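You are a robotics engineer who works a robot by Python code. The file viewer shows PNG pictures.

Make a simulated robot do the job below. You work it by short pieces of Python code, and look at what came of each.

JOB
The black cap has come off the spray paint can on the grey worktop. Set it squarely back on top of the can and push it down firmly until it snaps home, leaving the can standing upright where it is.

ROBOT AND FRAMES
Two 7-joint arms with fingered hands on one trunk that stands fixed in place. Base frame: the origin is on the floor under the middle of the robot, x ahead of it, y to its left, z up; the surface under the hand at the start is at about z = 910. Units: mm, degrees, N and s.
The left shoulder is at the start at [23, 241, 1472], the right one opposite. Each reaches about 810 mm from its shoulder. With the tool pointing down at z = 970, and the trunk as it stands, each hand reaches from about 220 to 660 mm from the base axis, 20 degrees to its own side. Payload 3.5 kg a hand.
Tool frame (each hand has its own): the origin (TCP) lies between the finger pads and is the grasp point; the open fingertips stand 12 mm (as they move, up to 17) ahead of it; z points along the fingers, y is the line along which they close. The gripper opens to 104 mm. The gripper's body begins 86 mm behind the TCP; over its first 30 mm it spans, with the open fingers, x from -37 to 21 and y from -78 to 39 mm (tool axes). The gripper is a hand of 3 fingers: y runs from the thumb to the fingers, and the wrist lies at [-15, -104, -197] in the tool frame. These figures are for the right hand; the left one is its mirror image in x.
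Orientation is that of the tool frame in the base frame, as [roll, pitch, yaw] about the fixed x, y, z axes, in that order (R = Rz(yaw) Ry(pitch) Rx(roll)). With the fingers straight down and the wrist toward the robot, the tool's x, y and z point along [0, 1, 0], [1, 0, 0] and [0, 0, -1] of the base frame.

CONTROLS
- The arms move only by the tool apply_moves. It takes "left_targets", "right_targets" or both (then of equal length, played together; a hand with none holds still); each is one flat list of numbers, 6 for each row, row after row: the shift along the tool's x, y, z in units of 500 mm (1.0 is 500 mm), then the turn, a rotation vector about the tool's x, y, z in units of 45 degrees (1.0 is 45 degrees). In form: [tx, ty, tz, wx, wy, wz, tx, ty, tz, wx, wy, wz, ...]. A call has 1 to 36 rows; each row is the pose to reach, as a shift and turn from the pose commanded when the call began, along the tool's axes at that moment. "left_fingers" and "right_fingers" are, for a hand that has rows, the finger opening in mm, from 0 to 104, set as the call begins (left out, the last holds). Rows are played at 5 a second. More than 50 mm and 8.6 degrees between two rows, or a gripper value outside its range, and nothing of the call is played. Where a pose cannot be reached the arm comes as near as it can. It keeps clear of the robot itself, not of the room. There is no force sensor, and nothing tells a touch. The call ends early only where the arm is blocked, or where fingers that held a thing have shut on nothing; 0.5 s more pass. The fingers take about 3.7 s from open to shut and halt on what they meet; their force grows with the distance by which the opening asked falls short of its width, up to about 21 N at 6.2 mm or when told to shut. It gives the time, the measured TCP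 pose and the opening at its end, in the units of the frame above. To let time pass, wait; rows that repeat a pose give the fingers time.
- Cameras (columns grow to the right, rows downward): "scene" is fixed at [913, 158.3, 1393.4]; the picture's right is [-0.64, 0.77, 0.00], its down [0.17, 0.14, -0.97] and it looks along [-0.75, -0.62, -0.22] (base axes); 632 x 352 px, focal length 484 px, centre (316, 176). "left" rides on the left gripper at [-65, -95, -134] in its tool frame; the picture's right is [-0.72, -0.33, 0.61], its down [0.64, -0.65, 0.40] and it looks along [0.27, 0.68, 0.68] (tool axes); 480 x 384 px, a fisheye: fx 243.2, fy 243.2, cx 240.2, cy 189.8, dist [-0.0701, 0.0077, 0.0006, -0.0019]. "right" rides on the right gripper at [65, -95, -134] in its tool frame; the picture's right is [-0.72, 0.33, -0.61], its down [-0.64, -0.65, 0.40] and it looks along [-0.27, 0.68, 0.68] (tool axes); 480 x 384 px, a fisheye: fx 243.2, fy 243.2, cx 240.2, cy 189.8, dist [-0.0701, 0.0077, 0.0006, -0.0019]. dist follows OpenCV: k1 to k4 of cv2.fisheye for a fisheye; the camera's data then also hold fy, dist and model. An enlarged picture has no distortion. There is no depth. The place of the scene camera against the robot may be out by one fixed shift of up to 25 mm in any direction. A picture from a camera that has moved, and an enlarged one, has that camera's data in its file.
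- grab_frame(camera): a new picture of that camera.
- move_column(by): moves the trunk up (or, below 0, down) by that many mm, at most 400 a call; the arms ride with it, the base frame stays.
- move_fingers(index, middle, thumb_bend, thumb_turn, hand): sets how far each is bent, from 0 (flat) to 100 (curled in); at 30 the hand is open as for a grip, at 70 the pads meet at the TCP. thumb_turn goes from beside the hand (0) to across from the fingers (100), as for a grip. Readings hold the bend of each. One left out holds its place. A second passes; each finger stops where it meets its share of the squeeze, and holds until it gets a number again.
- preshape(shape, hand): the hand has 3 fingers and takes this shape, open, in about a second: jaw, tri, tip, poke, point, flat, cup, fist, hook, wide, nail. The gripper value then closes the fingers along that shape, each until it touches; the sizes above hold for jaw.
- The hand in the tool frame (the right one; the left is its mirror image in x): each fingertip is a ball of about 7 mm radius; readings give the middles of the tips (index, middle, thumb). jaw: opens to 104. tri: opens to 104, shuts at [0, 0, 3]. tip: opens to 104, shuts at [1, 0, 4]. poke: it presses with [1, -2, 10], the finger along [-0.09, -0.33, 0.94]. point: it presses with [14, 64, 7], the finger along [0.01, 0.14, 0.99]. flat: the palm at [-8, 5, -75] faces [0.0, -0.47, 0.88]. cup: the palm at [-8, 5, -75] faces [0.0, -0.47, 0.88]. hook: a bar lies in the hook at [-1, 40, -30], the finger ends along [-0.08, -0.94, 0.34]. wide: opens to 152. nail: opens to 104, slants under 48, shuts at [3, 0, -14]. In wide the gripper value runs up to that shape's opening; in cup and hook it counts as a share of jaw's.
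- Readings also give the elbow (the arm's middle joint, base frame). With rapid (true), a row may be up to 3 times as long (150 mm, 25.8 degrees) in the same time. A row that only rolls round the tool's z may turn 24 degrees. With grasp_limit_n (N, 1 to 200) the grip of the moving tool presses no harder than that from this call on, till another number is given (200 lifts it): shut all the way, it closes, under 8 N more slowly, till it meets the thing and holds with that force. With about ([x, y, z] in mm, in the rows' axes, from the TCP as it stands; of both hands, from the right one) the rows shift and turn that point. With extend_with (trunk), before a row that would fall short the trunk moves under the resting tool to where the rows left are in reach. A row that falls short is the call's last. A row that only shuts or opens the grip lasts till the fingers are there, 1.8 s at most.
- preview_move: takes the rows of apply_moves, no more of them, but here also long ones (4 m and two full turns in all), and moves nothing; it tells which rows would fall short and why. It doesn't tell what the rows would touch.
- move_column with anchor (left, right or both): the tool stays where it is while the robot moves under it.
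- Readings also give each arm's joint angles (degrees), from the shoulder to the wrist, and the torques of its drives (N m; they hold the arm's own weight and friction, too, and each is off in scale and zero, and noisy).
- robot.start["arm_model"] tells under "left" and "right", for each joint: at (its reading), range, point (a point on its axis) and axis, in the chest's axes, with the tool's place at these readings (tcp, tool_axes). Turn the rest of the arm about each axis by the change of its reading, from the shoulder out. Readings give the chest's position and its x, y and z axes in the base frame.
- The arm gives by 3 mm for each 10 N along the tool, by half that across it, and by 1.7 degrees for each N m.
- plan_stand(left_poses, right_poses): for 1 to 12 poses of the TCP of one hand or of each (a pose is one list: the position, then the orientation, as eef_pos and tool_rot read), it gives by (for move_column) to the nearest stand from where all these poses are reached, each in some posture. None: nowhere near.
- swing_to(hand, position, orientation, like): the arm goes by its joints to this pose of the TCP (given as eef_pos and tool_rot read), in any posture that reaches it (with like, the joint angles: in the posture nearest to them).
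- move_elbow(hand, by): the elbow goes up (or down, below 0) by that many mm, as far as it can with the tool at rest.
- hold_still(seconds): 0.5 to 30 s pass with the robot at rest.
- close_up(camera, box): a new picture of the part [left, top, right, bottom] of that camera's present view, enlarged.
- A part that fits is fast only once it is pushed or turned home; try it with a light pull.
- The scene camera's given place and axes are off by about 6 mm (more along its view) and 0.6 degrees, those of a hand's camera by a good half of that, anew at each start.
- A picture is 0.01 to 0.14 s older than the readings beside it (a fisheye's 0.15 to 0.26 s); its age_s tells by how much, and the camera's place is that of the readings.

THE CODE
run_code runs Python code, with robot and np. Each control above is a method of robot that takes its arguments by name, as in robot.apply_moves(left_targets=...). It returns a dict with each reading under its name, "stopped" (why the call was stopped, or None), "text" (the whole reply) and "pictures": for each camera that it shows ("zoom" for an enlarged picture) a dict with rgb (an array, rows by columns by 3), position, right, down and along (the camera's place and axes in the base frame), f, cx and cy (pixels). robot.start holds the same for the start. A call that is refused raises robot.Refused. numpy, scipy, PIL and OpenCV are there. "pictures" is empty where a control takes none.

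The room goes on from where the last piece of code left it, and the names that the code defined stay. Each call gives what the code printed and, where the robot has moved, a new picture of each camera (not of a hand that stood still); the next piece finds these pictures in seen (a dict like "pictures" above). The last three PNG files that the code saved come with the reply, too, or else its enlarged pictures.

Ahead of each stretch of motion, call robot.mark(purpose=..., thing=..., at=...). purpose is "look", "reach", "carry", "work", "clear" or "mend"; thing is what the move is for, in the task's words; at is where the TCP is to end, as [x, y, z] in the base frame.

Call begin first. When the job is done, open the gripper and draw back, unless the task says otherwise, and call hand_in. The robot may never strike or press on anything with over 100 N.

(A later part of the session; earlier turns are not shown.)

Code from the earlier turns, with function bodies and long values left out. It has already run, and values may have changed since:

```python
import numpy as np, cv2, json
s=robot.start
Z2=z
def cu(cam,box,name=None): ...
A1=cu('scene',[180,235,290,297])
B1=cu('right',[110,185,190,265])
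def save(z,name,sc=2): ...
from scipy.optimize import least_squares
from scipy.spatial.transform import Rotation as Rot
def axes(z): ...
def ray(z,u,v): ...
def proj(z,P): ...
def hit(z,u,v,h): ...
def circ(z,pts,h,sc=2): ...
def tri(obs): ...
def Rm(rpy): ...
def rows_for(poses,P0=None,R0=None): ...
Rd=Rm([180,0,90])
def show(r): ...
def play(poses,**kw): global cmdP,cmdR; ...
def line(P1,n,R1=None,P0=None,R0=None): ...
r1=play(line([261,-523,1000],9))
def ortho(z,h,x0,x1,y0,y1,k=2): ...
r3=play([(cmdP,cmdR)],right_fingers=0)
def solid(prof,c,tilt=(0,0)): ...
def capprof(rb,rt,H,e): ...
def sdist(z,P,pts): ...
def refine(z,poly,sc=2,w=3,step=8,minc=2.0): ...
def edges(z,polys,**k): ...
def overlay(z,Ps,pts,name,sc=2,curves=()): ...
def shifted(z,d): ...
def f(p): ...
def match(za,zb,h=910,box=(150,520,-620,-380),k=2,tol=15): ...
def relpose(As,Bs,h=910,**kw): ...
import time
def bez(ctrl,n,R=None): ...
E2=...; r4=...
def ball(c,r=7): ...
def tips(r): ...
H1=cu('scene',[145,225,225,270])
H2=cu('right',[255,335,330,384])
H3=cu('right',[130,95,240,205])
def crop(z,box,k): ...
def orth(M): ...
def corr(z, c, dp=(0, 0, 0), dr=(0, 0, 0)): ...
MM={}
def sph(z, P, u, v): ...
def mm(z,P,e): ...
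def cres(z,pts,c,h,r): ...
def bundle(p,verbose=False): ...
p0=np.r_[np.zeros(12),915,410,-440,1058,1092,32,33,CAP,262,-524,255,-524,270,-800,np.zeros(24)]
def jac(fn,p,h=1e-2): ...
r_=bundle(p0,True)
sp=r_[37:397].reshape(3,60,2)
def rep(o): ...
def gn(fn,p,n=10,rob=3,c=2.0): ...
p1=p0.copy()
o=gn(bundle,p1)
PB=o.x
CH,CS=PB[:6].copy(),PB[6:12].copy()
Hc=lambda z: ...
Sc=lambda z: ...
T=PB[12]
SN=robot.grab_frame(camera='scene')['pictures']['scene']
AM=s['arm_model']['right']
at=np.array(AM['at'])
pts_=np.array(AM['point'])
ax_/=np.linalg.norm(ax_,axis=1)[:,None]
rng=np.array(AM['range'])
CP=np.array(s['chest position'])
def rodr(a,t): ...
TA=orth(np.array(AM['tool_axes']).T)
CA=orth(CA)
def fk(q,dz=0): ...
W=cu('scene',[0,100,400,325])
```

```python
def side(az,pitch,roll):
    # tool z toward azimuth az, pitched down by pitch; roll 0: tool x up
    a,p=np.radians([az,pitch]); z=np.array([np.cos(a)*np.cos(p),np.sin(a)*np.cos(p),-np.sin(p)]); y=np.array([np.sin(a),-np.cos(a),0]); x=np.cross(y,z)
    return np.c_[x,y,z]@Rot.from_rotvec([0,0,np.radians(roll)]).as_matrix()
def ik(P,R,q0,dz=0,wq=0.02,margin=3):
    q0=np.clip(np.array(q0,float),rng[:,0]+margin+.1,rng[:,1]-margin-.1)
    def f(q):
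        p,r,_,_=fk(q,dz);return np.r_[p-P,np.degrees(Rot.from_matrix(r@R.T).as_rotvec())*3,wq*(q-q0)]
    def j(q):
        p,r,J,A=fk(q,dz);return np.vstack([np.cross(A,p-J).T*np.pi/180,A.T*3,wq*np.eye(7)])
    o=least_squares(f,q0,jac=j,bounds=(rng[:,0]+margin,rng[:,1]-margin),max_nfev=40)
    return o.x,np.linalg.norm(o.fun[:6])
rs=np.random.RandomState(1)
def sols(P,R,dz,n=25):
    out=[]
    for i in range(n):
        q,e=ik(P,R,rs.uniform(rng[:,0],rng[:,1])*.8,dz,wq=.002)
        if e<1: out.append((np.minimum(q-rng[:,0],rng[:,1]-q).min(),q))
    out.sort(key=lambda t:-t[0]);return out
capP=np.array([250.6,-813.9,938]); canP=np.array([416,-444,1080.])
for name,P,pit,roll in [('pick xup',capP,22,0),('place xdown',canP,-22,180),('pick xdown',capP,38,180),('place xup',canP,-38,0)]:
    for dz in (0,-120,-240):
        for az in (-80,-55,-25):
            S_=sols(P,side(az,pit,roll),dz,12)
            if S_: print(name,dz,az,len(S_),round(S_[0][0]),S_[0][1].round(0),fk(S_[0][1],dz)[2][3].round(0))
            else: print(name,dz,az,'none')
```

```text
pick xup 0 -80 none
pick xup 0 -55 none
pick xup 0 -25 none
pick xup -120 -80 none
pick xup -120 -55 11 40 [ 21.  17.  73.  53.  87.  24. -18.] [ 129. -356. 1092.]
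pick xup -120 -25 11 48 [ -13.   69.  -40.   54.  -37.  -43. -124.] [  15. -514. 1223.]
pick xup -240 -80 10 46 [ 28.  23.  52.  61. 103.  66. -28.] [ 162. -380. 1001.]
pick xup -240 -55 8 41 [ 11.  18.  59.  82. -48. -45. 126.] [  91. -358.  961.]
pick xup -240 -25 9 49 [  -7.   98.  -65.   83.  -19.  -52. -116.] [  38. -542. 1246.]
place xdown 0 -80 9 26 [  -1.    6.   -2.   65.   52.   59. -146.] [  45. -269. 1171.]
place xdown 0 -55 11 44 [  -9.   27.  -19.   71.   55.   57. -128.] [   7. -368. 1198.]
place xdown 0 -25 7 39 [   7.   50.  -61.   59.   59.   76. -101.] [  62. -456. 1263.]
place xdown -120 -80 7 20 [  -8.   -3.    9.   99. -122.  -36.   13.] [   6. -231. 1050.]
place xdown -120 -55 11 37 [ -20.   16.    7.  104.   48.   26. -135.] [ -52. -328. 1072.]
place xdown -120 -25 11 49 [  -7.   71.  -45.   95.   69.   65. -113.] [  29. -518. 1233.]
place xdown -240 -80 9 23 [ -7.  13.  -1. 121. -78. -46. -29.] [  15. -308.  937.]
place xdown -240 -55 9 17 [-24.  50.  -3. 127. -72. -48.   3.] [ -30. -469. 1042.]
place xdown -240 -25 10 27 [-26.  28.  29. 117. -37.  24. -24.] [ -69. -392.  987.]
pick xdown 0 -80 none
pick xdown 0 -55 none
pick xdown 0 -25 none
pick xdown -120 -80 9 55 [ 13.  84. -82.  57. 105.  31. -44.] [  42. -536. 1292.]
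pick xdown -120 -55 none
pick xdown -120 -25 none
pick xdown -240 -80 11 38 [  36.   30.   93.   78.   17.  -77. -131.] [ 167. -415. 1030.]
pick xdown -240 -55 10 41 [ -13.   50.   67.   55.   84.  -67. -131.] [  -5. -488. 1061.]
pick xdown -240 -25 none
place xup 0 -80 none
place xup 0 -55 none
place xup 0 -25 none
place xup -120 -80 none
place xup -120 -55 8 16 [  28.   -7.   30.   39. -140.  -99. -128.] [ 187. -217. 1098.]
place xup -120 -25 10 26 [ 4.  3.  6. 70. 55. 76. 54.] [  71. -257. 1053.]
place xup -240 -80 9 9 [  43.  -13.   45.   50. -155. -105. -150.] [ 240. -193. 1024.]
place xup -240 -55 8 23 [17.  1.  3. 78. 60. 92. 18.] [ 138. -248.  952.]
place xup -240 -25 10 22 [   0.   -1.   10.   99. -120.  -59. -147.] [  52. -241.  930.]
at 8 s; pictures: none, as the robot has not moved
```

```python
from scipy.spatial.transform import Slerp
CAN=PB[13:15].copy()
cmdR=Rm(r4['right_tool_rot']); cmdP=H3['position']-cmdR@(Rd.T@(Z2['position']-np.array(s['right_eef_pos'])));print(cmdP)
def hand_spheres(op):
    h=op/2+7
    return [([6,h,4],8),([-11,h,4],8),([0,-h,3],9),([8,h+5,-14],10),([-14,h+5,-14],10),([10,h*.6+25,-32],11),([-17,h*.6+25,-32],11),([12,28,-72],13),([-17,28,-72],13),
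      ([3,-h-3,-20],11),([8,-h*.5-22,-50],15),([8,-40,-85],20),([-8,5,-100],30),([-8,-30,-120],32),([-15,-65,-150],40),([-15,-104,-197],52),([68,-102,-142],26),([30,-90,-150],15)]
def segd(p,a,b):
    a=np.array(a,float);b=np.array(b,float);t=np.clip((p-a)@(b-a)/((b-a)@(b-a)),0,1);return np.linalg.norm(p-a-t*(b-a))
def cyl(p,c,r,z1): 
    a=np.hypot(*(p[:2]-c))-r;b=p[2]-z1; return np.hypot(max(a,0),max(b,0))+min(max(a,b),0)
def check(path,q,dz,op=104,cantop=1088,capxy=None,every=1):
    for i,(P,R) in enumerate(path):
        q,e=ik(P,R,q,dz,margin=8); J=fk(q,dz)[2]
        S_=[(P+R@np.array(c,float),r) for c,r in hand_spheres(op)]+[(J[3]+(J[5]-J[3])*t,52) for t in np.linspace(0,1,6)]
        cl=[min(c[2]-r-T for c,r in S_),min(cyl(c,CAN,33,cantop)-r for c,r in S_),min(min(segd(c,[125,-604,945],[60,-606,947])-32,segd(c,[60,-606,947],[-40,-610,950])-42)-r for c,r in S_)]
        if capxy is not None: cl.append(min(cyl(c,capxy,32.3,962)-r for c,r in S_))
        if i%every==0 or i==len(path)-1: print(i,P.round(0),q.round(0),'e%.1f'%e,'elb',J[3].round(0),'tab/can/dry',np.round(cl))
    return q
def steps(path,P0=None,R0=None):
    pp=[(cmdP if P0 is None else P0,cmdR if R0 is None else R0)]+list(path)
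    return max(np.linalg.norm(b[0]-a[0]) for a,b in zip(pp,pp[1:])),max(np.degrees(Rot.from_matrix(a[1].T@b[1]).magnitude()) for a,b in zip(pp,pp[1:]))
def ease(n,k=2.5):
    v=np.minimum(1,np.minimum(np.arange(n)+1,n-np.arange(n))/k);return np.cumsum(v)/v.sum()
def slerp(R0,R1,t): return R0@Rot.from_rotvec(Rot.from_matrix(R0.T@R1).as_rotvec()*t).as_matrix()
DZ=-160; AZ=-62; PIT=25
Rg=side(AZ,PIT,0); Pg=np.array([250.6,-813.9,935.5])-Rg@[-1.2,-1,3.7]; print(Pg)
Ppre=Pg-Rg[:,2]*70
P1=Ppre-[0,0,DZ]
pathA=[(cmdP+(P1-cmdP)*t,slerp(cmdR,Rg,t)) for t in ease(22)]
print(steps(pathA)); q=check(pathA,np.array(r4['right_joint angles']),0,every=2)
print('approach');q=check([(Ppre,Rg),((Ppre+Pg)/2,Rg),(Pg,Rg)],q,DZ,capxy=capP[:2]);qg=q
def flip(Pa,Pb,az0,az1,sign,n=30):
    out=[]
    from math import comb
    ctrl=np.array([Pa,Pa+[0,0,130],[Pa[0]+40,Pa[1]+90,1160],[Pb[0],Pb[1]-120,1160],Pb])
    for t in ease(n):
        P=sum(comb(4,i)*t**i*(1-t)**(4-i)*ctrl[i] for i in range(5)); u=np.clip((t-.1)/.85,0,1)
        out.append((P,side(az0+(az1-az0)*u,PIT-2*PIT*u**1.3,sign*180*u)))
    return out
for sg in (-1,1):
    pathB=flip(Pg,np.array([414,-441,1130.]),AZ,-45,sg); print('flip',sg,steps(pathB,Pg,Rg)); check(pathB,qg,DZ,op=62,every=2)
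    up=lambda pa:[(P-[0,0,DZ],R) for P,R in pa]
    print(robot.preview_move(right_targets=rows_for(pathA[1::2]+up([(Pg,Rg)]+pathB[1::2]+[(pathB[-1][0]-[0,0,55],pathB[-1][1])])))['text'])
```

```text
[ 291.6645852  -508.33546075 1111.74735289]
[ 248.3808439  -811.85642886  938.15125691]
(np.float64(12.674522950858), np.float64(7.67257159234837))
0 [ 290. -513. 1112.] [ 27. 106. -77. 114.   2. -10.  94.] e0.0 elb [   6. -538. 1525.] tab/can/dry [188.  56. 175.]
2 [ 284. -535. 1113.] [  56.  108. -105.  115.  -18.  -16.  116.] e0.0 elb [ -34. -536. 1503.] tab/can/dry [182.  88. 164.]
4 [ 277. -559. 1115.] [  73.  111. -123.  115.  -32.  -24.  134.] e0.0 elb [ -63. -530. 1483.] tab/can/dry [177. 126. 155.]
6 [ 269. -584. 1117.] [  83.  113. -134.  114.  -38.  -35.  146.] e0.0 elb [ -78. -525. 1465.] tab/can/dry [173. 166. 150.]
8 [ 262. -608. 1118.] [  82.  110. -139.  113.  -40.  -49.  162.] e0.0 elb [ -62. -530. 1464.] tab/can/dry [172. 173. 148.]
10 [ 255. -632. 1120.] [  84.  109. -139.  114.  -29.  -58.  164.] e14.7 elb [ -58. -531. 1460.] tab/can/dry [172. 178. 149.]
12 [ 248. -656. 1121.] [  89.  111. -139.  114.  -18.  -61.  164.] e30.4 elb [ -66. -528. 1452.] tab/can/dry [175. 187. 156.]
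14 [ 241. -681. 1123.] [  97.  114. -139.  113.   -8.  -64.  164.] e44.5 elb [ -79. -523. 1439.] tab/can/dry [180. 191. 166.]
16 [ 234. -705. 1124.] [ 106.  119. -139.  110.   -1.  -66.  164.] e56.3 elb [ -94. -513. 1417.] tab/can/dry [188. 194. 165.]
18 [ 226. -729. 1126.] [ 118.  126. -139.  108.    3.  -68.  164.] e65.0 elb [-109. -495. 1378.] tab/can/dry [196. 177. 166.]
20 [ 220. -751. 1127.] [ 144.  139. -139.  100.   -3.  -73.  152.] e60.9 elb [ -85. -452. 1285.] tab/can/dry [199. 163. 171.]
21 [ 219. -756. 1128.] [ 147.  139. -139.   99.   -3.  -74.  153.] e60.8 elb [ -78. -452. 1282.] tab/can/dry [198. 162. 171.]
approach
0 [ 219. -756.  968.] [ 147.  139. -139.   99.   -3.  -74.  153.] e60.8 elb [ -78. -452. 1122.] tab/can/dry [ 38. 132.  38.  45.]
1 [ 233. -784.  953.] [ 156.  139. -139.   88.   -4.  -68.  146.] e65.3 elb [ -46. -452. 1107.] tab/can/dry [ 23. 134.  45.  25.]
2 [ 248. -812.  938.] [ 162.  139. -139.   78.   -6.  -59.  142.] e68.5 elb [ -24. -452. 1101.] tab/can/dry [  8. 140.  59.  17.]
flip -1 (np.float64(20.2745303584219), np.float64(7.891070967209108))
0 [ 248. -812.  945.] [ 162.  139. -139.   79.   -7.  -60.  143.] e65.5 elb [ -24. -452. 1101.] tab/can/dry [ 15. 140.  62.]
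2 [ 250. -809.  977.] [ 162.  139. -139.   84.  -10.  -65.  144.] e54.1 elb [ -24. -452. 1101.] tab/can/dry [ 47. 137.  77.]
4 [ 254. -800. 1009.] [ 160.  139. -139.   89.  -16.  -65.  138.] e50.4 elb [ -32. -452. 1103.] tab/can/dry [ 83. 133.  83.]
6 [ 261. -787. 1039.] [ 152.  139. -139.   96.  -23.  -61.  134.] e50.8 elb [ -59. -452. 1113.] tab/can/dry [ 94. 135.  76.]
8 [ 271. -769. 1065.] [ 146.  139. -139.  100.  -33.  -56.  131.] e51.6 elb [ -81. -452. 1123.] tab/can/dry [ 88. 124.  67.]
10 [ 284. -747. 1087.] [ 140.  139. -139.  104.  -45.  -50.  129.] e52.5 elb [ -98. -452. 1134.] tab/can/dry [ 83. 107.  59.]
12 [ 298. -721. 1106.] [ 136.  139. -139.  106.  -59.  -45.  128.] e53.4 elb [-110. -452. 1143.] tab/can/dry [78. 96. 54.]
14 [ 315. -692. 1121.] [ 134.  139. -139.  107.  -74.  -39.  128.] e53.8 elb [-117. -452. 1148.] tab/can/dry [76. 92. 53.]
16 [ 333. -660. 1133.] [ 133.  139. -139.  108.  -91.  -35.  128.] e54.0 elb [-120. -452. 1151.] tab/can/dry [76. 90. 56.]
18 [ 352. -626. 1140.] [ 133.  139. -139.  110. -107.  -30.  126.] e54.2 elb [-120. -452. 1151.] tab/can/dry [76. 90. 64.]
20 [ 370. -590. 1144.] [ 133.  139. -139.  112. -121.  -25.  124.] e55.4 elb [-119. -452. 1150.] tab/can/dry [68. 80. 78.]
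22 [ 386. -553. 1145.] [ 133.  139. -139.  116. -136.  -19.  123.] e58.6 elb [-119. -452. 1150.] tab/can/dry [66. 45. 97.]
24 [ 400. -516. 1143.] [ 134.  139. -139.  121. -155.  -12.  126.] e64.6 elb [-118. -452. 1149.] tab/can/dry [ 68.  20. 121.]
26 [ 410. -479. 1138.] [  83.   84. -139.  116.  -75.  -85.   47.] e0.0 elb [  74. -537. 1284.] tab/can/dry [ 74.   3. 149.]
28 [ 414. -448. 1132.] [  81.   78. -139.  119.  -72.  -88.   36.] e0.0 elb [  99. -531. 1278.] tab/can/dry [ 73.  16. 164.]
29 [ 414. -441. 1130.] [  80.   77. -139.  119.  -71.  -89.   35.] e0.0 elb [ 105. -530. 1276.] tab/can/dry [ 72.  16. 169.]
right hand would fall short: row 6, 7, 8, 9, 10, 11, 12, 13, 14, 15, 16, 17, 18 (row 6: joint 3, 7 at its end (1 is at the shoulder); short by 12.0 mm and 7.0 degrees; another posture of the arm reaches the last pose; with extend_with the robot looks for a place from which the rows are in reach)
right fingertips at the last pose, as now bent (base frame): [[424.0, -441.0, 1232.0], [423.0, -430.0, 1247.0], [409.0, -449.0, 1236.0]]
flip 1 (np.float64(20.2745303584219), np.float64(8.183249918815418))
0 [ 248. -812.  945.] [ 162.  139. -139.   79.   -7.  -60.  143.] e65.5 elb [ -24. -452. 1101.] tab/can/dry [ 15. 140.  62.]
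2 [ 250. -809.  977.] [ 162.  139. -139.   84.  -10.  -65.  144.] e54.1 elb [ -24. -452. 1101.] tab/can/dry [ 47. 137.  77.]
4 [ 254. -800. 1009.] [ 162.  139. -139.   90.   -9.  -72.  152.] e40.0 elb [ -24. -452. 1101.] tab/can/dry [ 73. 131.  94.]
6 [ 261. -787. 1039.] [ 162.  138. -139.   96.   -5.  -79.  164.] e28.8 elb [ -23. -454. 1103.] tab/can/dry [ 95. 133. 107.]
8 [ 271. -769. 1065.] [ 162.  139. -134.  102.    4.  -82.  164.] e38.0 elb [ -24. -455. 1104.] tab/can/dry [112. 144. 120.]
10 [ 284. -747. 1087.] [ 162.  139. -127.  105.   17.  -83.  164.] e55.2 elb [ -27. -455. 1105.] tab/can/dry [126. 159. 125.]
12 [ 298. -721. 1106.] [ 162.  139. -121.  106.   32.  -82.  164.] e75.3 elb [ -29. -456. 1107.] tab/can/dry [141. 171. 126.]
14 [ 315. -692. 1121.] [ 162.  139. -117.  103.   48.  -78.  164.] e94.8 elb [ -30. -457. 1108.] tab/can/dry [146. 165. 126.]
16 [ 333. -660. 1133.] [ 162.  139. -117.   98.   64.  -71.  164.] e110.1 elb [ -30. -457. 1108.] tab/can/dry [146. 133. 123.]
18 [ 352. -626. 1140.] [ 31. 115. -75. 124. 156.  40. 164.] e30.9 elb [ -21. -525. 1405.] tab/can/dry [170.  98. 195.]
20 [ 370. -590. 1144.] [ 54. 109. -90. 128. 156.  44. 164.] e12.8 elb [ -34. -534. 1356.] tab/can/dry [176.  62. 172.]
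22 [ 386. -553. 1145.] [  98.  110. -127.  130.  149.   43.  164.] e0.0 elb [ -52. -532. 1284.] tab/can/dry [181.  31. 146.]
24 [ 400. -516. 1143.] [ 116.  117. -139.  131.  147.   33.  164.] e28.4 elb [ -75. -517. 1240.] tab/can/dry [137.   4. 134.]
26 [ 410. -479. 1138.] [ 124.  127. -139.  131.  150.   14.  164.] e65.0 elb [-103. -492. 1203.] tab/can/dry [ 94.  -2. 143.]
28 [ 414. -448. 1132.] [ 124.  128. -139.  134.  152.   11.  164.] e84.5 elb [-105. -491. 1202.] tab/can/dry [ 73.  16. 164.]
29 [ 414. -441. 1130.] [ 122.  126. -139.  135.  153.   13.  164.] e86.7 elb [-102. -495. 1209.] tab/can/dry [ 72.  16. 169.]
right hand would fall short: row 6, 7, 8, 9, 10, 11, 12, 13, 14, 15, 16, 24, 25, 26, 27, 28 (row 6: joint 3, 7 at its end (1 is at the shoulder); short by 12.0 mm and 7.0 degrees; another posture of the arm reaches the last pose; with extend_with the robot looks for a place from which the rows are in reach)
right fingertips at the last pose, as now bent (base frame): [[424.0, -441.0, 1232.0], [423.0, -430.0, 1247.0], [409.0, -449.0, 1236.0]]
at 8 s; pictures: scene
```

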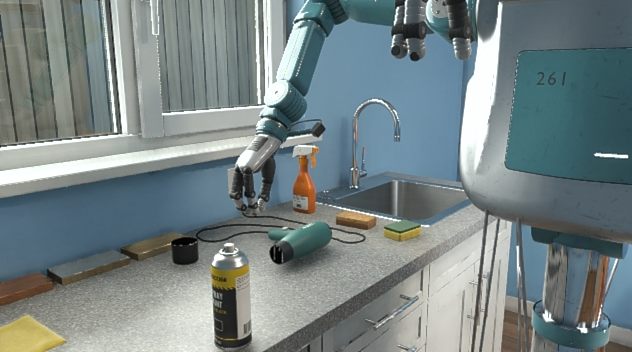

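```python
qn=np.array(r4['right_joint angles'])
def clr(q,dz,op=104,cantop=1088):
    P,R,J,_=fk(q,dz)
    S_=[(P+R@np.array(c,float),r) for c,r in hand_spheres(op)]+[(J[3]+(J[5]-J[3])*t,52) for t in np.linspace(0,1,6)]
    return P,[min(c[2]-r-T for c,r in S_),min(cyl(c,CAN,33,cantop)-r for c,r in S_),min(min(segd(c,[125,-604,945],[60,-606,947])-32,segd(c,[60,-606,947],[-40,-610,950])-42)-r for c,r in S_),min(c[1]-r+900 for c,r in S_)]
S_=sols(P1,Rg,0,40)
for m,q in sorted(S_,key=lambda t:(t[1][5]>0,t[1][2])):
    if m<12: continue
    C=[clr(qn+(q-qn)*t,0) for t in np.linspace(0,1,21)]
    print(round(m),q.round(0),'elb',fk(q)[2][3].round(0),'dev',round(max(segd(c[0],cmdP,P1) for c in C)),'zmin',round(min(c[0][2] for c in C)),'clr',np.min([c[1] for c in C],axis=0).round(0))
```

```text
14 [  74.   82. -133.   89.   25.  -83. -135.] elb [  78. -536. 1436.] dev 45 zmin 1077 clr [106.  49.  97. 103.]
30 [  39.   84.  -93.   89.   21.  -85. -139.] elb [  60. -537. 1424.] dev 31 zmin 1093 clr [132.  49. 137. 103.]
28 [   3.   83.  -52.   89.   17.  -86. -144.] elb [  45. -536. 1412.] dev 49 zmin 1099 clr [146.  49. 155. 103.]
24 [ -14.   80.  -31.   89.   13.  -88. -148.] elb [  31. -534. 1400.] dev 70 zmin 1101 clr [150.  49. 160. 103.]
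23 [ -7.  20.  40.  89. -45. -68. 149.] elb [  10. -362. 1195.] dev 302 zmin 1111 clr [188.  25. 171. 100.]
24 [ -6.  20.  41.  89. -46. -67. 148.] elb [  14. -359. 1194.] dev 308 zmin 1111 clr [188.  25. 171.  99.]
27 [ -3.  17.  45.  89. -49. -64. 145.] elb [  25. -346. 1189.] dev 327 zmin 1111 clr [189.  25. 171.  97.]
28 [ -3.  16.  45.  89. -49. -63. 144.] elb [  28. -344. 1188.] dev 330 zmin 1111 clr [189.  25. 171.  97.]
24 [ 24.   1.  76.  89. -66. -35. 121.] elb [ 151. -273. 1199.] dev 501 zmin 1111 clr [189.  39. 171.  62.]
25 [ 53.   2. 108.  89. -49.  -6.  71.] elb [ 257. -279. 1282.] dev 650 zmin 1111 clr [189.  49. 171.  18.]
26 [ 55.   3. 110.  89. -34.  -4.  55.] elb [ 262. -282. 1289.] dev 657 zmin 1111 clr [189.  49. 171.  16.]
27 [ 58.   4. 114.  89.  17.  -4.  -1.] elb [ 270. -288. 1302.] dev 669 zmin 1111 clr [189.  49. 171.  13.]
18 [-16.  33.  28.  89. 146.  78. -18.] elb [ -23. -415. 1229.] dev 346 zmin 1111 clr [188.  18. 171. 100.]
21 [-14.  30.  31.  89. 143.  75. -22.] elb [ -16. -401. 1219.] dev 359 zmin 1111 clr [188.  18. 171.  99.]
29 [ -7.  20.  40.  89. 135.  68. -31.] elb [  10. -362. 1195.] dev 396 zmin 1111 clr [189.  20. 171.  95.]
29 [ 10.   6.  61.  89. 121.  49. -48.] elb [  89. -299. 1182.] dev 477 zmin 1111 clr [189.  27. 171.  84.]
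29 [ 12.   6.  62.  89. 120.  48. -49.] elb [  94. -296. 1183.] dev 483 zmin 1111 clr [189.  28. 171.  82.]
28 [ 13.   5.  63.  89. 120.  47. -50.] elb [  99. -293. 1183.] dev 487 zmin 1111 clr [189.  28. 171.  81.]
27 [ 16.   4.  67.  89. 118.  43. -52.] elb [ 113. -287. 1186.] dev 501 zmin 1111 clr [189.  30. 171.  77.]
24 [ 26.   1.  78.  89. 113.  33. -60.] elb [ 159. -271. 1202.] dev 546 zmin 1111 clr [189.  37. 171.  63.]
23 [ 29.   0.  82.  89. 112.  29. -63.] elb [ 173. -268. 1210.] dev 560 zmin 1111 clr [189.  39. 171.  58.]
23 [ 37.  -0.  91.  89. 110.  21. -71.] elb [ 205. -266. 1231.] dev 594 zmin 1111 clr [189.  44. 171.  48.]
at 8 s; pictures: none, as the robot has not moved
```

```python
def jointpath(q0,q1,Pe,Re,n,dz,k=2.5,P0=None,R0=None):
    P0=cmdP if P0 is None else P0; R0=cmdR if R0 is None else R0
    Ra=R0@fk(q0,dz)[1].T; Rb=Re@fk(q1,dz)[1].T
    return [(P0+(Pe-P0)*t,slerp(Ra,Rb,t)@fk(q0+(q1-q0)*t,dz)[1]) for t in ease(n,k)]
AZ=-58; Rg=side(AZ,PIT,0); Pg=np.array([250.6,-813.9,935.5])-Rg@[-1.2,-1,3.7]; Ppre=Pg-Rg[:,2]*70; P1=Ppre-[0,0,DZ]
q1,e=ik(P1,Rg,[17,84,-68,89,19,-85,-142]); print(q1.round(0),e)
pathA=jointpath(qn,q1,P1,Rg,29,0,k=2)
print(steps(pathA)); q=check(pathA,qn,0,every=3)
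print('approach');qg=check([(Ppre,Rg),((Ppre+Pg)/2,Rg),(Pg,Rg)],q,DZ,capxy=capP[:2])
def flip(Pa,Pb,az0,az1,n=30,pit1=-PIT):
    out=[]
    from math import comb
    ctrl=np.array([Pa,Pa+[0,0,110],[Pa[0]+40,Pa[1]+90,1140],[Pb[0]-50,Pb[1]-130,1170],Pb])
    for t in ease(n):
        P=sum(comb(4,i)*t**i*(1-t)**(4-i)*ctrl[i] for i in range(5)); u=np.clip((t-.04)/.92,0,1)
        out.append((P,side(az0+(az1-az0)*u,PIT+(pit1-PIT)*u,180*u)))
    return out
for az1 in (-80,-60,-45):
    pathB=flip(Pg,np.array([414,-441,1130.]),AZ,az1); print('flip',az1,steps(pathB,Pg,Rg)); q=check(pathB,qg,DZ,op=62,every=4)
    Rp=pathB[-1][1]; Pp=np.array([414,-441,1080.])
    rest=[(Pp,Rp),(Pp-Rp[:,2]*0+[0,0,10]-50*side(az1,0,0)[:,2],Rp)]+[(Pp+[0,0,60],side(az1,p_,180)) for p_ in (0,30,60,90)]+[(Pp+[0,0,25],side(az1,90,180))]
    check(rest,q,DZ,op=62)
    print(robot.preview_move(right_targets=rows_for(pathA[1::3]+up([(Pg,Rg)]+pathB[1::2]+rest)))['text'])
```

```text
.   4. -46.  27.] e0.0 elb [  60. -536. 1527.] tab/can/dry [158. 100. 183.]
12 [ 257. -620. 1119.] [-23. 102. -36. 118.   7. -55.   1.] e0.0 elb [  64. -538. 1505.] tab/can/dry [144. 132. 151.]
15 [ 249. -647. 1121.] [-29.  97. -30. 114.   9. -63. -26.] e0.0 elb [  58. -541. 1481.] tab/can/dry [137. 158. 119.]
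18 [ 241. -673. 1122.] [-32.  92. -26. 109.  10. -69. -54.] e0.0 elb [  46. -542. 1458.] tab/can/dry [137. 180. 111.]
21 [ 233. -700. 1124.] [-30.  88. -26. 104.  10. -74. -82.] e0.0 elb [  36. -541. 1441.] tab/can/dry [146. 183. 119.]
24 [ 224. -727. 1126.] [ -27.   86.  -27.   98.   12.  -78. -110.] e0.0 elb [  31. -540. 1429.] tab/can/dry [166. 180. 139.]
27 [ 216. -754. 1127.] [ -22.   83.  -28.   92.   12.  -83. -139.] e0.0 elb [  29. -538. 1417.] tab/can/dry [193. 178. 167.]
28 [ 215. -758. 1128.] [ -21.   83.  -29.   91.   12.  -84. -145.] e0.0 elb [  28. -537. 1414.] tab/can/dry [198. 177. 171.]
approach
0 [ 215. -758.  968.] [ -21.   83.  -29.   91.   12.  -84. -145.] e0.0 elb [  28. -537. 1254.] tab/can/dry [ 38. 149.  28.  45.]
1 [ 231. -785.  953.] [ -13.   76.  -30.   79.    7.  -78. -153.] e0.0 elb [  28. -528. 1220.] tab/can/dry [ 23. 148.  35.  25.]
2 [ 248. -812.  938.] [  -3.   69.  -31.   66.    2.  -72. -159.] e0.0 elb [  42. -516. 1188.] tab/can/dry [  8. 151.  41.  17.]
flip -80 (np.float64(20.61243021326457), np.float64(7.51868938865967))
0 [ 248. -812.  944.] [  -4.   70.  -31.   68.    3.  -72. -159.] e0.0 elb [  40. -518. 1194.] tab/can/dry [ 14. 151.  46.]
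4 [ 253. -801. 1000.] [ -13.   82.  -22.   81.   21.  -76. -141.] e0.0 elb [  38. -537. 1254.] tab/can/dry [ 57. 135.  97.]
8 [ 267. -770. 1052.] [ -11.  101.  -32.   94.   40.  -67. -106.] e0.0 elb [  57. -539. 1347.] tab/can/dry [ 91. 131. 111.]
12 [ 289. -723. 1094.] [  1. 109. -41. 108.  38. -61. -74.] e0.0 elb [  45. -531. 1393.] tab/can/dry [125. 141. 139.]
16 [ 317. -663. 1125.] [ 12. 109. -47. 122.  22. -66. -42.] e0.0 elb [  28. -533. 1390.] tab/can/dry [153. 113. 174.]
20 [ 349. -594. 1142.] [ 15.  98. -48. 130.  -2. -82. -19.] e0.0 elb [  38. -542. 1335.] tab/can/dry [173.  46. 184.]
24 [ 382. -520. 1145.] [ 15.  77. -50. 128. -35. -95. -10.] e0.0 elb [  65. -528. 1229.] tab/can/dry [136.  -0. 190.]
28 [ 411. -448. 1132.] [ 19.  58. -57. 116. -62. -97.  -4.] e0.0 elb [  96. -482. 1145.] tab/can/dry [ 74.  15. 142.]
29 [ 414. -441. 1130.] [ 19.  56. -57. 115. -63. -97.  -5.] e0.0 elb [ 100. -477. 1139.] tab/can/dry [ 72.  17. 141.]
0 [ 414. -441. 1080.] [ 18.  52. -60. 106. -67. -96.   2.] e0.0 elb [  99. -461. 1119.] tab/can/dry [ 22.  -4. 134.]
1 [ 405. -392. 1090.] [  19.   46.  -61.  110.  -70. -100.   -6.] e0.0 elb [ 108. -441. 1101.] tab/can/dry [ 32.  19. 137.]
2 [ 414. -441. 1140.] [ 20.  58. -44. 130. -37. -99.  -5.] e0.0 elb [ 102. -484. 1150.] tab/can/dry [135.  36. 147.]
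3 [ 414. -441. 1140.] [  19.   59.  -21.  136.    0. -100.    1.] e0.0 elb [ 101. -492. 1163.] tab/can/dry [201.  37. 154.]
4 [ 414. -441. 1140.] [ 17.  53.   6. 129.  33. -99.  -1.] e0.0 elb [ 102. -482. 1148.] tab/can/dry [185.  38. 146.]
5 [ 414. -441. 1140.] [  21.   47.   20.  112.   57. -103.   -4.] e0.0 elb [ 120. -467. 1135.] tab/can/dry [173.  40. 148.]
6 [ 414. -441. 1105.] [ 16.  44.  21. 112.  54. -99.  -6.] e0.0 elb [ 105. -457. 1117.] tab/can/dry [155.   6. 136.]
every row is in reach
right fingertips at the last pose, as now bent (base frame): [[420.0, -434.0, 1260.0], [430.0, -449.0, 1261.0], [405.0, -442.0, 1262.0]]
flip -60 (np.float64(20.61243021326457), np.float64(7.179952703802786))
0 [ 248. -812.  944.] [  -4.   70.  -31.   68.    3.  -72. -159.] e0.0 elb [  40. -518. 1194.] tab/can/dry [ 14. 151.  46.]
4 [ 253. -801. 1000.] [ -15.   85.  -24.   82.   22.  -73. -139.] e0.0 elb [  39. -539. 1266.] tab/can/dry [ 57. 141.  93.]
8 [ 267. -770. 1052.] [ -10.  104.  -38.   97.   37.  -60. -103.] e0.0 elb [  57. -536. 1365.] tab/can/dry [ 91. 146. 108.]
12 [ 289. -723. 1094.] [  5. 113. -50. 111.  31. -52. -72.] e0.0 elb [  35. -526. 1410.] tab/can/dry [125. 164. 131.]
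16 [ 317. -663. 1125.] [ 21. 114. -61. 124.  11. -53. -41.] e0.0 elb [   3. -526. 1409.] tab/can/dry [153. 131. 165.]
20 [ 349. -594. 1142.] [ 30. 107. -71. 132. -17. -63. -12.] e0.0 elb [   1. -536. 1372.] tab/can/dry [173.  66. 161.]
24 [ 382. -520. 1145.] [ 29.  92. -75. 131. -44. -80.   8.] e0.0 elb [  39. -542. 1300.] tab/can/dry [136.   6. 147.]
28 [ 411. -448. 1132.] [ 28.  74. -77. 121. -66. -89.  17.] e0.0 elb [  82. -522. 1217.] tab/can/dry [ 74.  15. 178.]
29 [ 414. -441. 1130.] [ 29.  72. -77. 120. -66. -89.  15.] e0.0 elb [  86. -519. 1211.] tab/can/dry [ 72.  17. 176.]
0 [ 414. -441. 1080.] [ 26.  66. -79. 111. -70. -90.  20.] e0.0 elb [  92. -505. 1182.] tab/can/dry [ 22.  -4. 155.]
1 [ 389. -398. 1090.] [ 24.  64. -80. 118. -72. -96.  12.] e0.0 elb [  93. -498. 1169.] tab/can/dry [ 32.  20. 155.]
2 [ 414. -441. 1140.] [ 33.  81. -69. 136. -36. -83.  18.] e2.9 elb [  73. -533. 1253.] tab/can/dry [135.  36. 217.]
3 [ 414. -441. 1140.] [ 36.  90. -49. 136.  15. -64.  17.] e17.9 elb [  52. -541. 1306.] tab/can/dry [214.  37. 270.]
4 [ 414. -441. 1140.] [ 43.  97. -44. 127.  60. -50.   5.] e0.0 elb [  30. -542. 1337.] tab/can/dry [215.  38. 300.]
5 [ 414. -441. 1140.] [ 46.  90. -40. 103. 102. -60. -20.] e0.0 elb [  54. -541. 1313.] tab/can/dry [217.  40. 278.]
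6 [ 414. -441. 1105.] [ 42.  90. -44. 103. 102. -53. -21.] e0.0 elb [  54. -541. 1311.] tab/can/dry [182.   6. 275.]
right hand would fall short: row 28, 29, 30, 31, 32, 33 (row 28: the arm would meet the robot's body; short by 9.0 mm and 0.0 degrees; another posture of the arm reaches the last pose; with extend_with the robot looks for a place from which the rows are in reach)
right fingertips at the last pose, as now bent (base frame): [[417.0, -432.0, 1260.0], [432.0, -443.0, 1261.0], [406.0, -445.0, 1262.0]]
flip -45 (np.float64(20.61243021326457), np.float64(7.358348668805784))
0 [ 248. -812.  944.] [  -4.   70.  -31.   68.    3.  -72. -159.] e0.0 elb [  40. -518. 1194.] tab/can/dry [ 14. 151.  46.]
4 [ 253. -801. 1000.] [ -16.   86.  -26.   83.   22.  -71. -136.] e0.0 elb [  40. -540. 1275.] tab/can/dry [ 57. 146.  90.]
8 [ 267. -770. 1052.] [  -9.  107.  -43.   98.   34.  -55. -101.] e0.0 elb [  56. -535. 1375.] tab/can/dry [ 91. 157. 107.]
12 [ 289. -723. 1094.] [  8. 115. -57. 112.  24. -45. -71.] e0.0 elb [  26. -523. 1419.] tab/can/dry [125. 181. 126.]
16 [ 317. -663. 1125.] [ 30. 116. -71. 123.   1. -42. -41.] e0.0 elb [ -21. -522. 1412.] tab/can/dry [153. 146. 157.]
20 [ 349. -594. 1142.] [ 47. 112. -88. 130. -30. -47.  -8.] e0.0 elb [ -38. -530. 1373.] tab/can/dry [173.  73. 150.]
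24 [ 382. -520. 1145.] [ 50. 100. -99. 128. -60. -65.  21.] e0.0 elb [   5. -542. 1323.] tab/can/dry [136.  10. 121.]
28 [ 411. -448. 1132.] [  47.   82. -101.  119.  -75.  -82.   34.] e0.0 elb [  71. -535. 1261.] tab/can/dry [ 74.  16. 163.]
29 [ 414. -441. 1130.] [  47.   81. -101.  119.  -75.  -82.   33.] e0.0 elb [  76. -533. 1256.] tab/can/dry [ 72.  16. 168.]
0 [ 414. -441. 1080.] [  43.   74. -103.  110.  -77.  -87.   37.] e0.0 elb [  95. -521. 1226.] tab/can/dry [ 22.  -5. 143.]
1 [ 379. -406. 1090.] [  41.   74. -105.  119.  -79.  -92.   28.] e0.0 elb [  90. -522. 1223.] tab/can/dry [ 32.  20. 160.]
2 [ 414. -441. 1140.] [ 51.  93. -93. 136. -48. -63.  33.] e0.0 elb [  33. -543. 1304.] tab/can/dry [135.  36. 199.]
3 [ 414. -441. 1140.] [ 50. 103. -68. 136.   7. -37.  19.] e6.9 elb [   1. -540. 1346.] tab/can/dry [214.  37. 250.]
4 [ 414. -441. 1140.] [ 58.  99. -59. 122.  79. -41. -24.] e0.0 elb [  14. -542. 1336.] tab/can/dry [215.  38. 299.]
5 [ 414. -441. 1140.] [ 62.  86. -55.  95. 111. -67. -40.] e0.0 elb [  73. -539. 1304.] tab/can/dry [217.  40. 270.]
6 [ 414. -441. 1105.] [ 58.  86. -58.  95. 112. -61. -42.] e0.0 elb [  71. -539. 1301.] tab/can/dry [182.   6. 266.]
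every row is in reach
right fingertips at the last pose, as now bent (base frame): [[415.0, -432.0, 1260.0], [432.0, -439.0, 1261.0], [408.0, -447.0, 1262.0]]
at 8 s; pictures: scene
```

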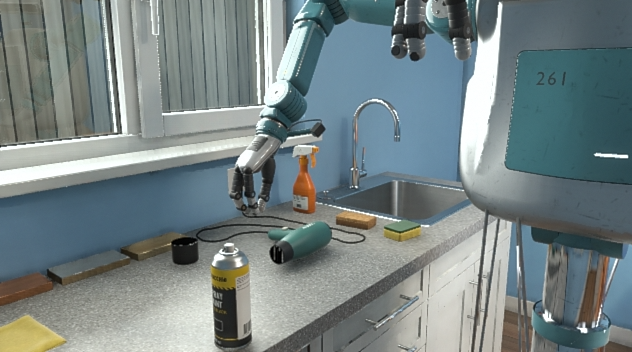

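```python
print('dryer nozzle top',tri([(Hc(s['pictures']['right']),144,379),(Sc(E2),1010/2,458/2)]))
AZ=-60; Rg=side(AZ,PIT,0); Pg=np.array([250.6,-813.9,935.5])-Rg@[-1.2,-1,3.7]; Ppre=Pg-Rg[:,2]*65+[0,0,8]; P1=Ppre-[0,0,DZ]
q1,e=ik(P1,Rg,[17,84,-68,89,19,-85,-142])
pathA=jointpath(qn,q1,P1,Rg,29,0,k=2)
print(steps(pathA)); q=check(pathA,qn,0,every=3); check([(Ppre,Rg),(Pg,Rg)],q,DZ,capxy=capP[:2])
pv=robot.preview_move(right_targets=rows_for(pathA+up([(Pg,Rg)]))); print(pv['text'])
if 'every row is in reach' in pv['text'] and steps(pathA)[1]<8.6:
    robot.mark(purpose='mend',thing='black cap',at=[float(x) for x in Pg.round(0)])
    r5=play(pathA,right_fingers=104)
```

```text
dryer nozzle top (array([ 154.8, -585.1,  976.5]), [4.5, 4.5])
(np.float64(9.42053912022425), np.float64(8.649804226141635))
0 [ 290. -513. 1112.] [ 17. 106. -68. 115.   5. -11.  87.] e0.0 elb [  18. -537. 1533.] tab/can/dry [189.  53. 174.]
3 [ 283. -540. 1114.] [  8. 108. -61. 119.   1. -23.  71.] e0.0 elb [  30. -535. 1542.] tab/can/dry [184.  63. 165.]
6 [ 275. -567. 1117.] [ -3. 108. -52. 121.   2. -36.  50.] e0.0 elb [  46. -534. 1540.] tab/can/dry [173.  79. 172.]
9 [ 267. -594. 1119.] [-13. 105. -44. 121.   5. -47.  26.] e0.0 elb [  58. -536. 1526.] tab/can/dry [160. 100. 185.]
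12 [ 259. -621. 1122.] [-21. 101. -37. 118.   7. -56.   0.] e0.0 elb [  62. -539. 1503.] tab/can/dry [147. 132. 155.]
15 [ 251. -648. 1124.] [-27.  96. -31. 114.   9. -64. -27.] e0.0 elb [  55. -541. 1478.] tab/can/dry [140. 156. 124.]
18 [ 244. -675. 1126.] [-28.  92. -28. 109.  10. -70. -56.] e0.0 elb [  44. -542. 1456.] tab/can/dry [140. 178. 116.]
21 [ 236. -702. 1129.] [-27.  88. -27. 104.  12. -75. -84.] e0.0 elb [  36. -541. 1439.] tab/can/dry [150. 179. 124.]
24 [ 228. -729. 1131.] [ -24.   86.  -28.   98.   13.  -80. -112.] e0.0 elb [  32. -540. 1428.] tab/can/dry [171. 175. 145.]
27 [ 220. -756. 1133.] [ -18.   83.  -30.   91.   14.  -84. -141.] e0.0 elb [  31. -537. 1415.] tab/can/dry [199. 172. 173.]
28 [ 219. -761. 1134.] [ -17.   82.  -30.   90.   14.  -85. -146.] e0.0 elb [  31. -537. 1413.] tab/can/dry [203. 172. 179.]
0 [ 219. -761.  974.] [ -17.   82.  -30.   90.   14.  -85. -146.] e0.0 elb [  31. -537. 1253.] tab/can/dry [ 43. 140.  39.  43.]
1 [ 248. -812.  938.] [   0.   68.  -34.   65.    4.  -73. -159.] e0.0 elb [  48. -514. 1186.] tab/can/dry [  8. 145.  46.  17.]
every row is in reach
right fingertips at the last pose, as now bent (base frame): [[246.0, -822.0, 1101.0], [236.0, -818.0, 1086.0], [258.0, -810.0, 1097.0]]
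at 8 s; pictures: scene
```

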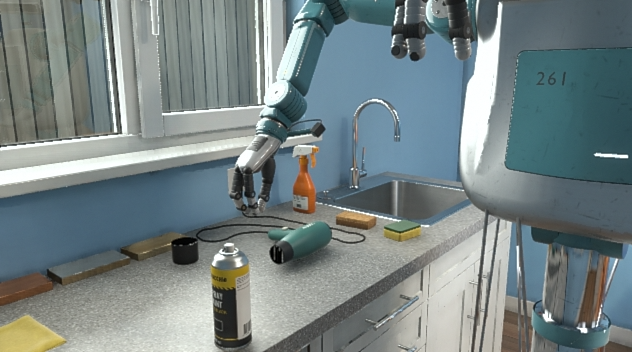

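```python
def dry(c): return min(segd(c,[140,-597,950],[60,-603,948])-29,segd(c,[60,-603,948],[-40,-610,950])-42)
def check(path,q,dz,op=104,cantop=1088,capxy=None,every=1):
    for i,(P,R) in enumerate(path):
        q,e=ik(P,R,q,dz,margin=8); J=fk(q,dz)[2]
        S_=[(P+R@np.array(c,float),r) for c,r in hand_spheres(op)]+[(J[3]+(J[5]-J[3])*t,52) for t in np.linspace(0,1,6)]
        cl=[min(c[2]-r-T for c,r in S_),min(cyl(c,CAN,33,cantop)-r for c,r in S_),min(dry(c)-r for c,r in S_)]
        if capxy is not None: cl.append(min(cyl(c,capxy,32.3,962)-r for c,r in S_))
        if i%every==0 or i==len(path)-1: print(i,P.round(0),q.round(0),'e%.1f'%e,'elb',J[3].round(0),'tab/can/dry',np.round(cl))
    return q
AZ=-64; Rg=side(AZ,PIT,0); Pg=np.array([250.6,-813.9,935.5])-Rg@[-1.2,-1,3.7]; Ppre=Pg-Rg[:,2]*60+[0,0,10]; P1=Ppre-[0,0,DZ]
q1,e=ik(P1,Rg,[17,84,-68,89,19,-85,-142])
pathA=jointpath(qn,q1,P1,Rg,31,0,k=2)
print(steps(pathA)); q=check(pathA,qn,0,every=10); check([(Ppre,Rg),(Pg,Rg)],q,DZ,capxy=capP[:2])
pv=robot.preview_move(right_targets=rows_for(pathA+up([(Pg,Rg)]))); print(pv['text'])
if 'every row is in reach' in pv['text'] and steps(pathA)[1]<8.6:
    robot.mark(purpose='mend',thing='black cap',at=[float(x) for x in Pg.round(0)])
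    r5=play(pathA,right_fingers=104)
```

```text
(np.float64(8.804976886256028), np.float64(8.0999993970997))
0 [ 291. -513. 1112.] [ 17. 106. -68. 115.   5. -11.  88.] e0.0 elb [  18. -537. 1532.] tab/can/dry [189.  52. 163.]
10 [ 268. -597. 1119.] [-11. 103. -45. 120.   5. -50.  22.] e0.0 elb [  54. -538. 1516.] tab/can/dry [159. 101. 172.]
20 [ 246. -682. 1127.] [-18.  88. -35. 106.  11. -74. -64.] e0.0 elb [  38. -541. 1437.] tab/can/dry [141. 170. 115.]
30 [ 225. -763. 1134.] [  -5.   80.  -39.   86.   16.  -88. -149.] e0.0 elb [  40. -534. 1401.] tab/can/dry [203. 158. 178.]
0 [ 225. -763.  974.] [  -5.   80.  -39.   86.   16.  -88. -149.] e0.0 elb [  40. -534. 1241.] tab/can/dry [ 43. 123.  40.  39.]
1 [ 248. -812.  938.] [   8.   68.  -41.   62.    8.  -76. -159.] e0.0 elb [  63. -512. 1185.] tab/can/dry [  8. 134.  44.  17.]
every row is in reach
right fingertips at the last pose, as now bent (base frame): [[245.0, -821.0, 1101.0], [236.0, -817.0, 1086.0], [258.0, -810.0, 1097.0]]
cmd [ 224.61556432 -762.90518373 1133.50835262]
stopped None
time 14.4
right_eef_pos [225.6, -762.7, 1132.2]
right_tool_rot [-179.8, -64.8, -64.3]
right_opening 99.0
right_bend [30.0, 30.0, 33.0, 97.0]
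right_fingertips [[6.6, 58.0, 2.9], [-10.3, 58.5, 4.3], [0.4, -60.1, 1.8]]
right_joint angles [-7.3, 79.1, -34.9, 85.9, 14.8, -88.1, -150.2]
right_joint torques [2.96, 12.96, 3.61, 0.58, -0.69, -0.55, -0.01]
right_elbow [37.3, -534.1, 1395.1]
chest position [2.4, -0.2, 1471.5]
at 14 s; pictures: scene, right
```

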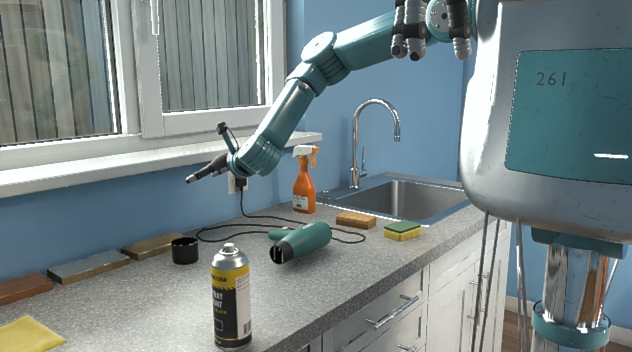

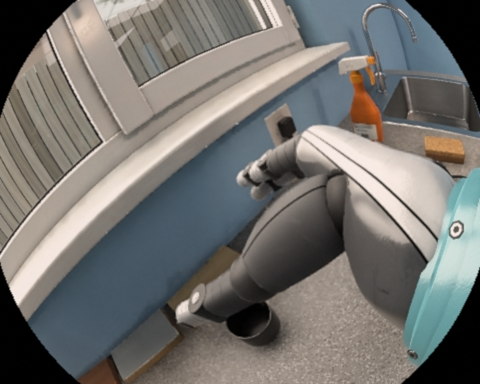

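```python
I0=cu('right',[215,285,295,360]); I1=cu('scene',[175,115,315,193])
r6=robot.move_column(by=DZ); show(r6); print(r6['left_eef_pos'])
cmdP=cmdP+[0,0,DZ]
time.sleep(0.4)
J1=cu('right',[222,150,282,210]); J2=cu('right',[165,185,305,335]); J3=cu('scene',[160,200,320,290])
overlay(Hc(J1),[ball(t) for t in tips(r6)],[],'o1.png')
CAP=PB[19:23].copy()
Pcap=solid(capprof(*CAP),[*PB[27:29],T+CAP[2]],(180,0))
overlay(Hc(J2),[ball(t) for t in tips(r6)]+[Pcap],[],'o2.png')
overlay(Sc(J3),[ball(t) for t in tips(r6)]+[Pcap],[],'o3.png')
```

```text
right [215, 285, 295, 360] 970.5 161.2 -406.3 (480, 480, 3)
scene [175, 115, 315, 193] 2182.2 636.4 275.3 (352, 632, 3)
stopped None
time 17.0
right_eef_pos [223.6, -763.9, 973.8]
right_tool_rot [179.6, -65.1, -63.7]
right_opening 99.0
right_bend [30.0, 30.0, 33.0, 97.0]
right_fingertips [[6.6, 58.0, 2.9], [-10.3, 58.5, 4.3], [0.4, -60.1, 1.8]]
right_joint angles [-3.3, 83.2, -42.3, 88.7, 17.9, -87.1, -144.5]
right_joint torques [3.89, 12.48, 3.73, -0.74, -0.69, -0.59, -0.08]
right_elbow [56.0, -538.5, 1255.5]
chest position [21.2, -0.5, 1312.6]
[482.6, -51.8, 1231.3]
right [222, 150, 282, 210] 1790.6 150.5 314.7 (480, 480, 3)
right [165, 185, 305, 335] 630.8 258.0 12.9 (480, 480, 3)
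scene [160, 200, 320, 290] 1891.2 613.2 -93.9 (352, 632, 3)
at 17 s; pictures: scene, right, left, o1.png, o2.png, o3.png
```

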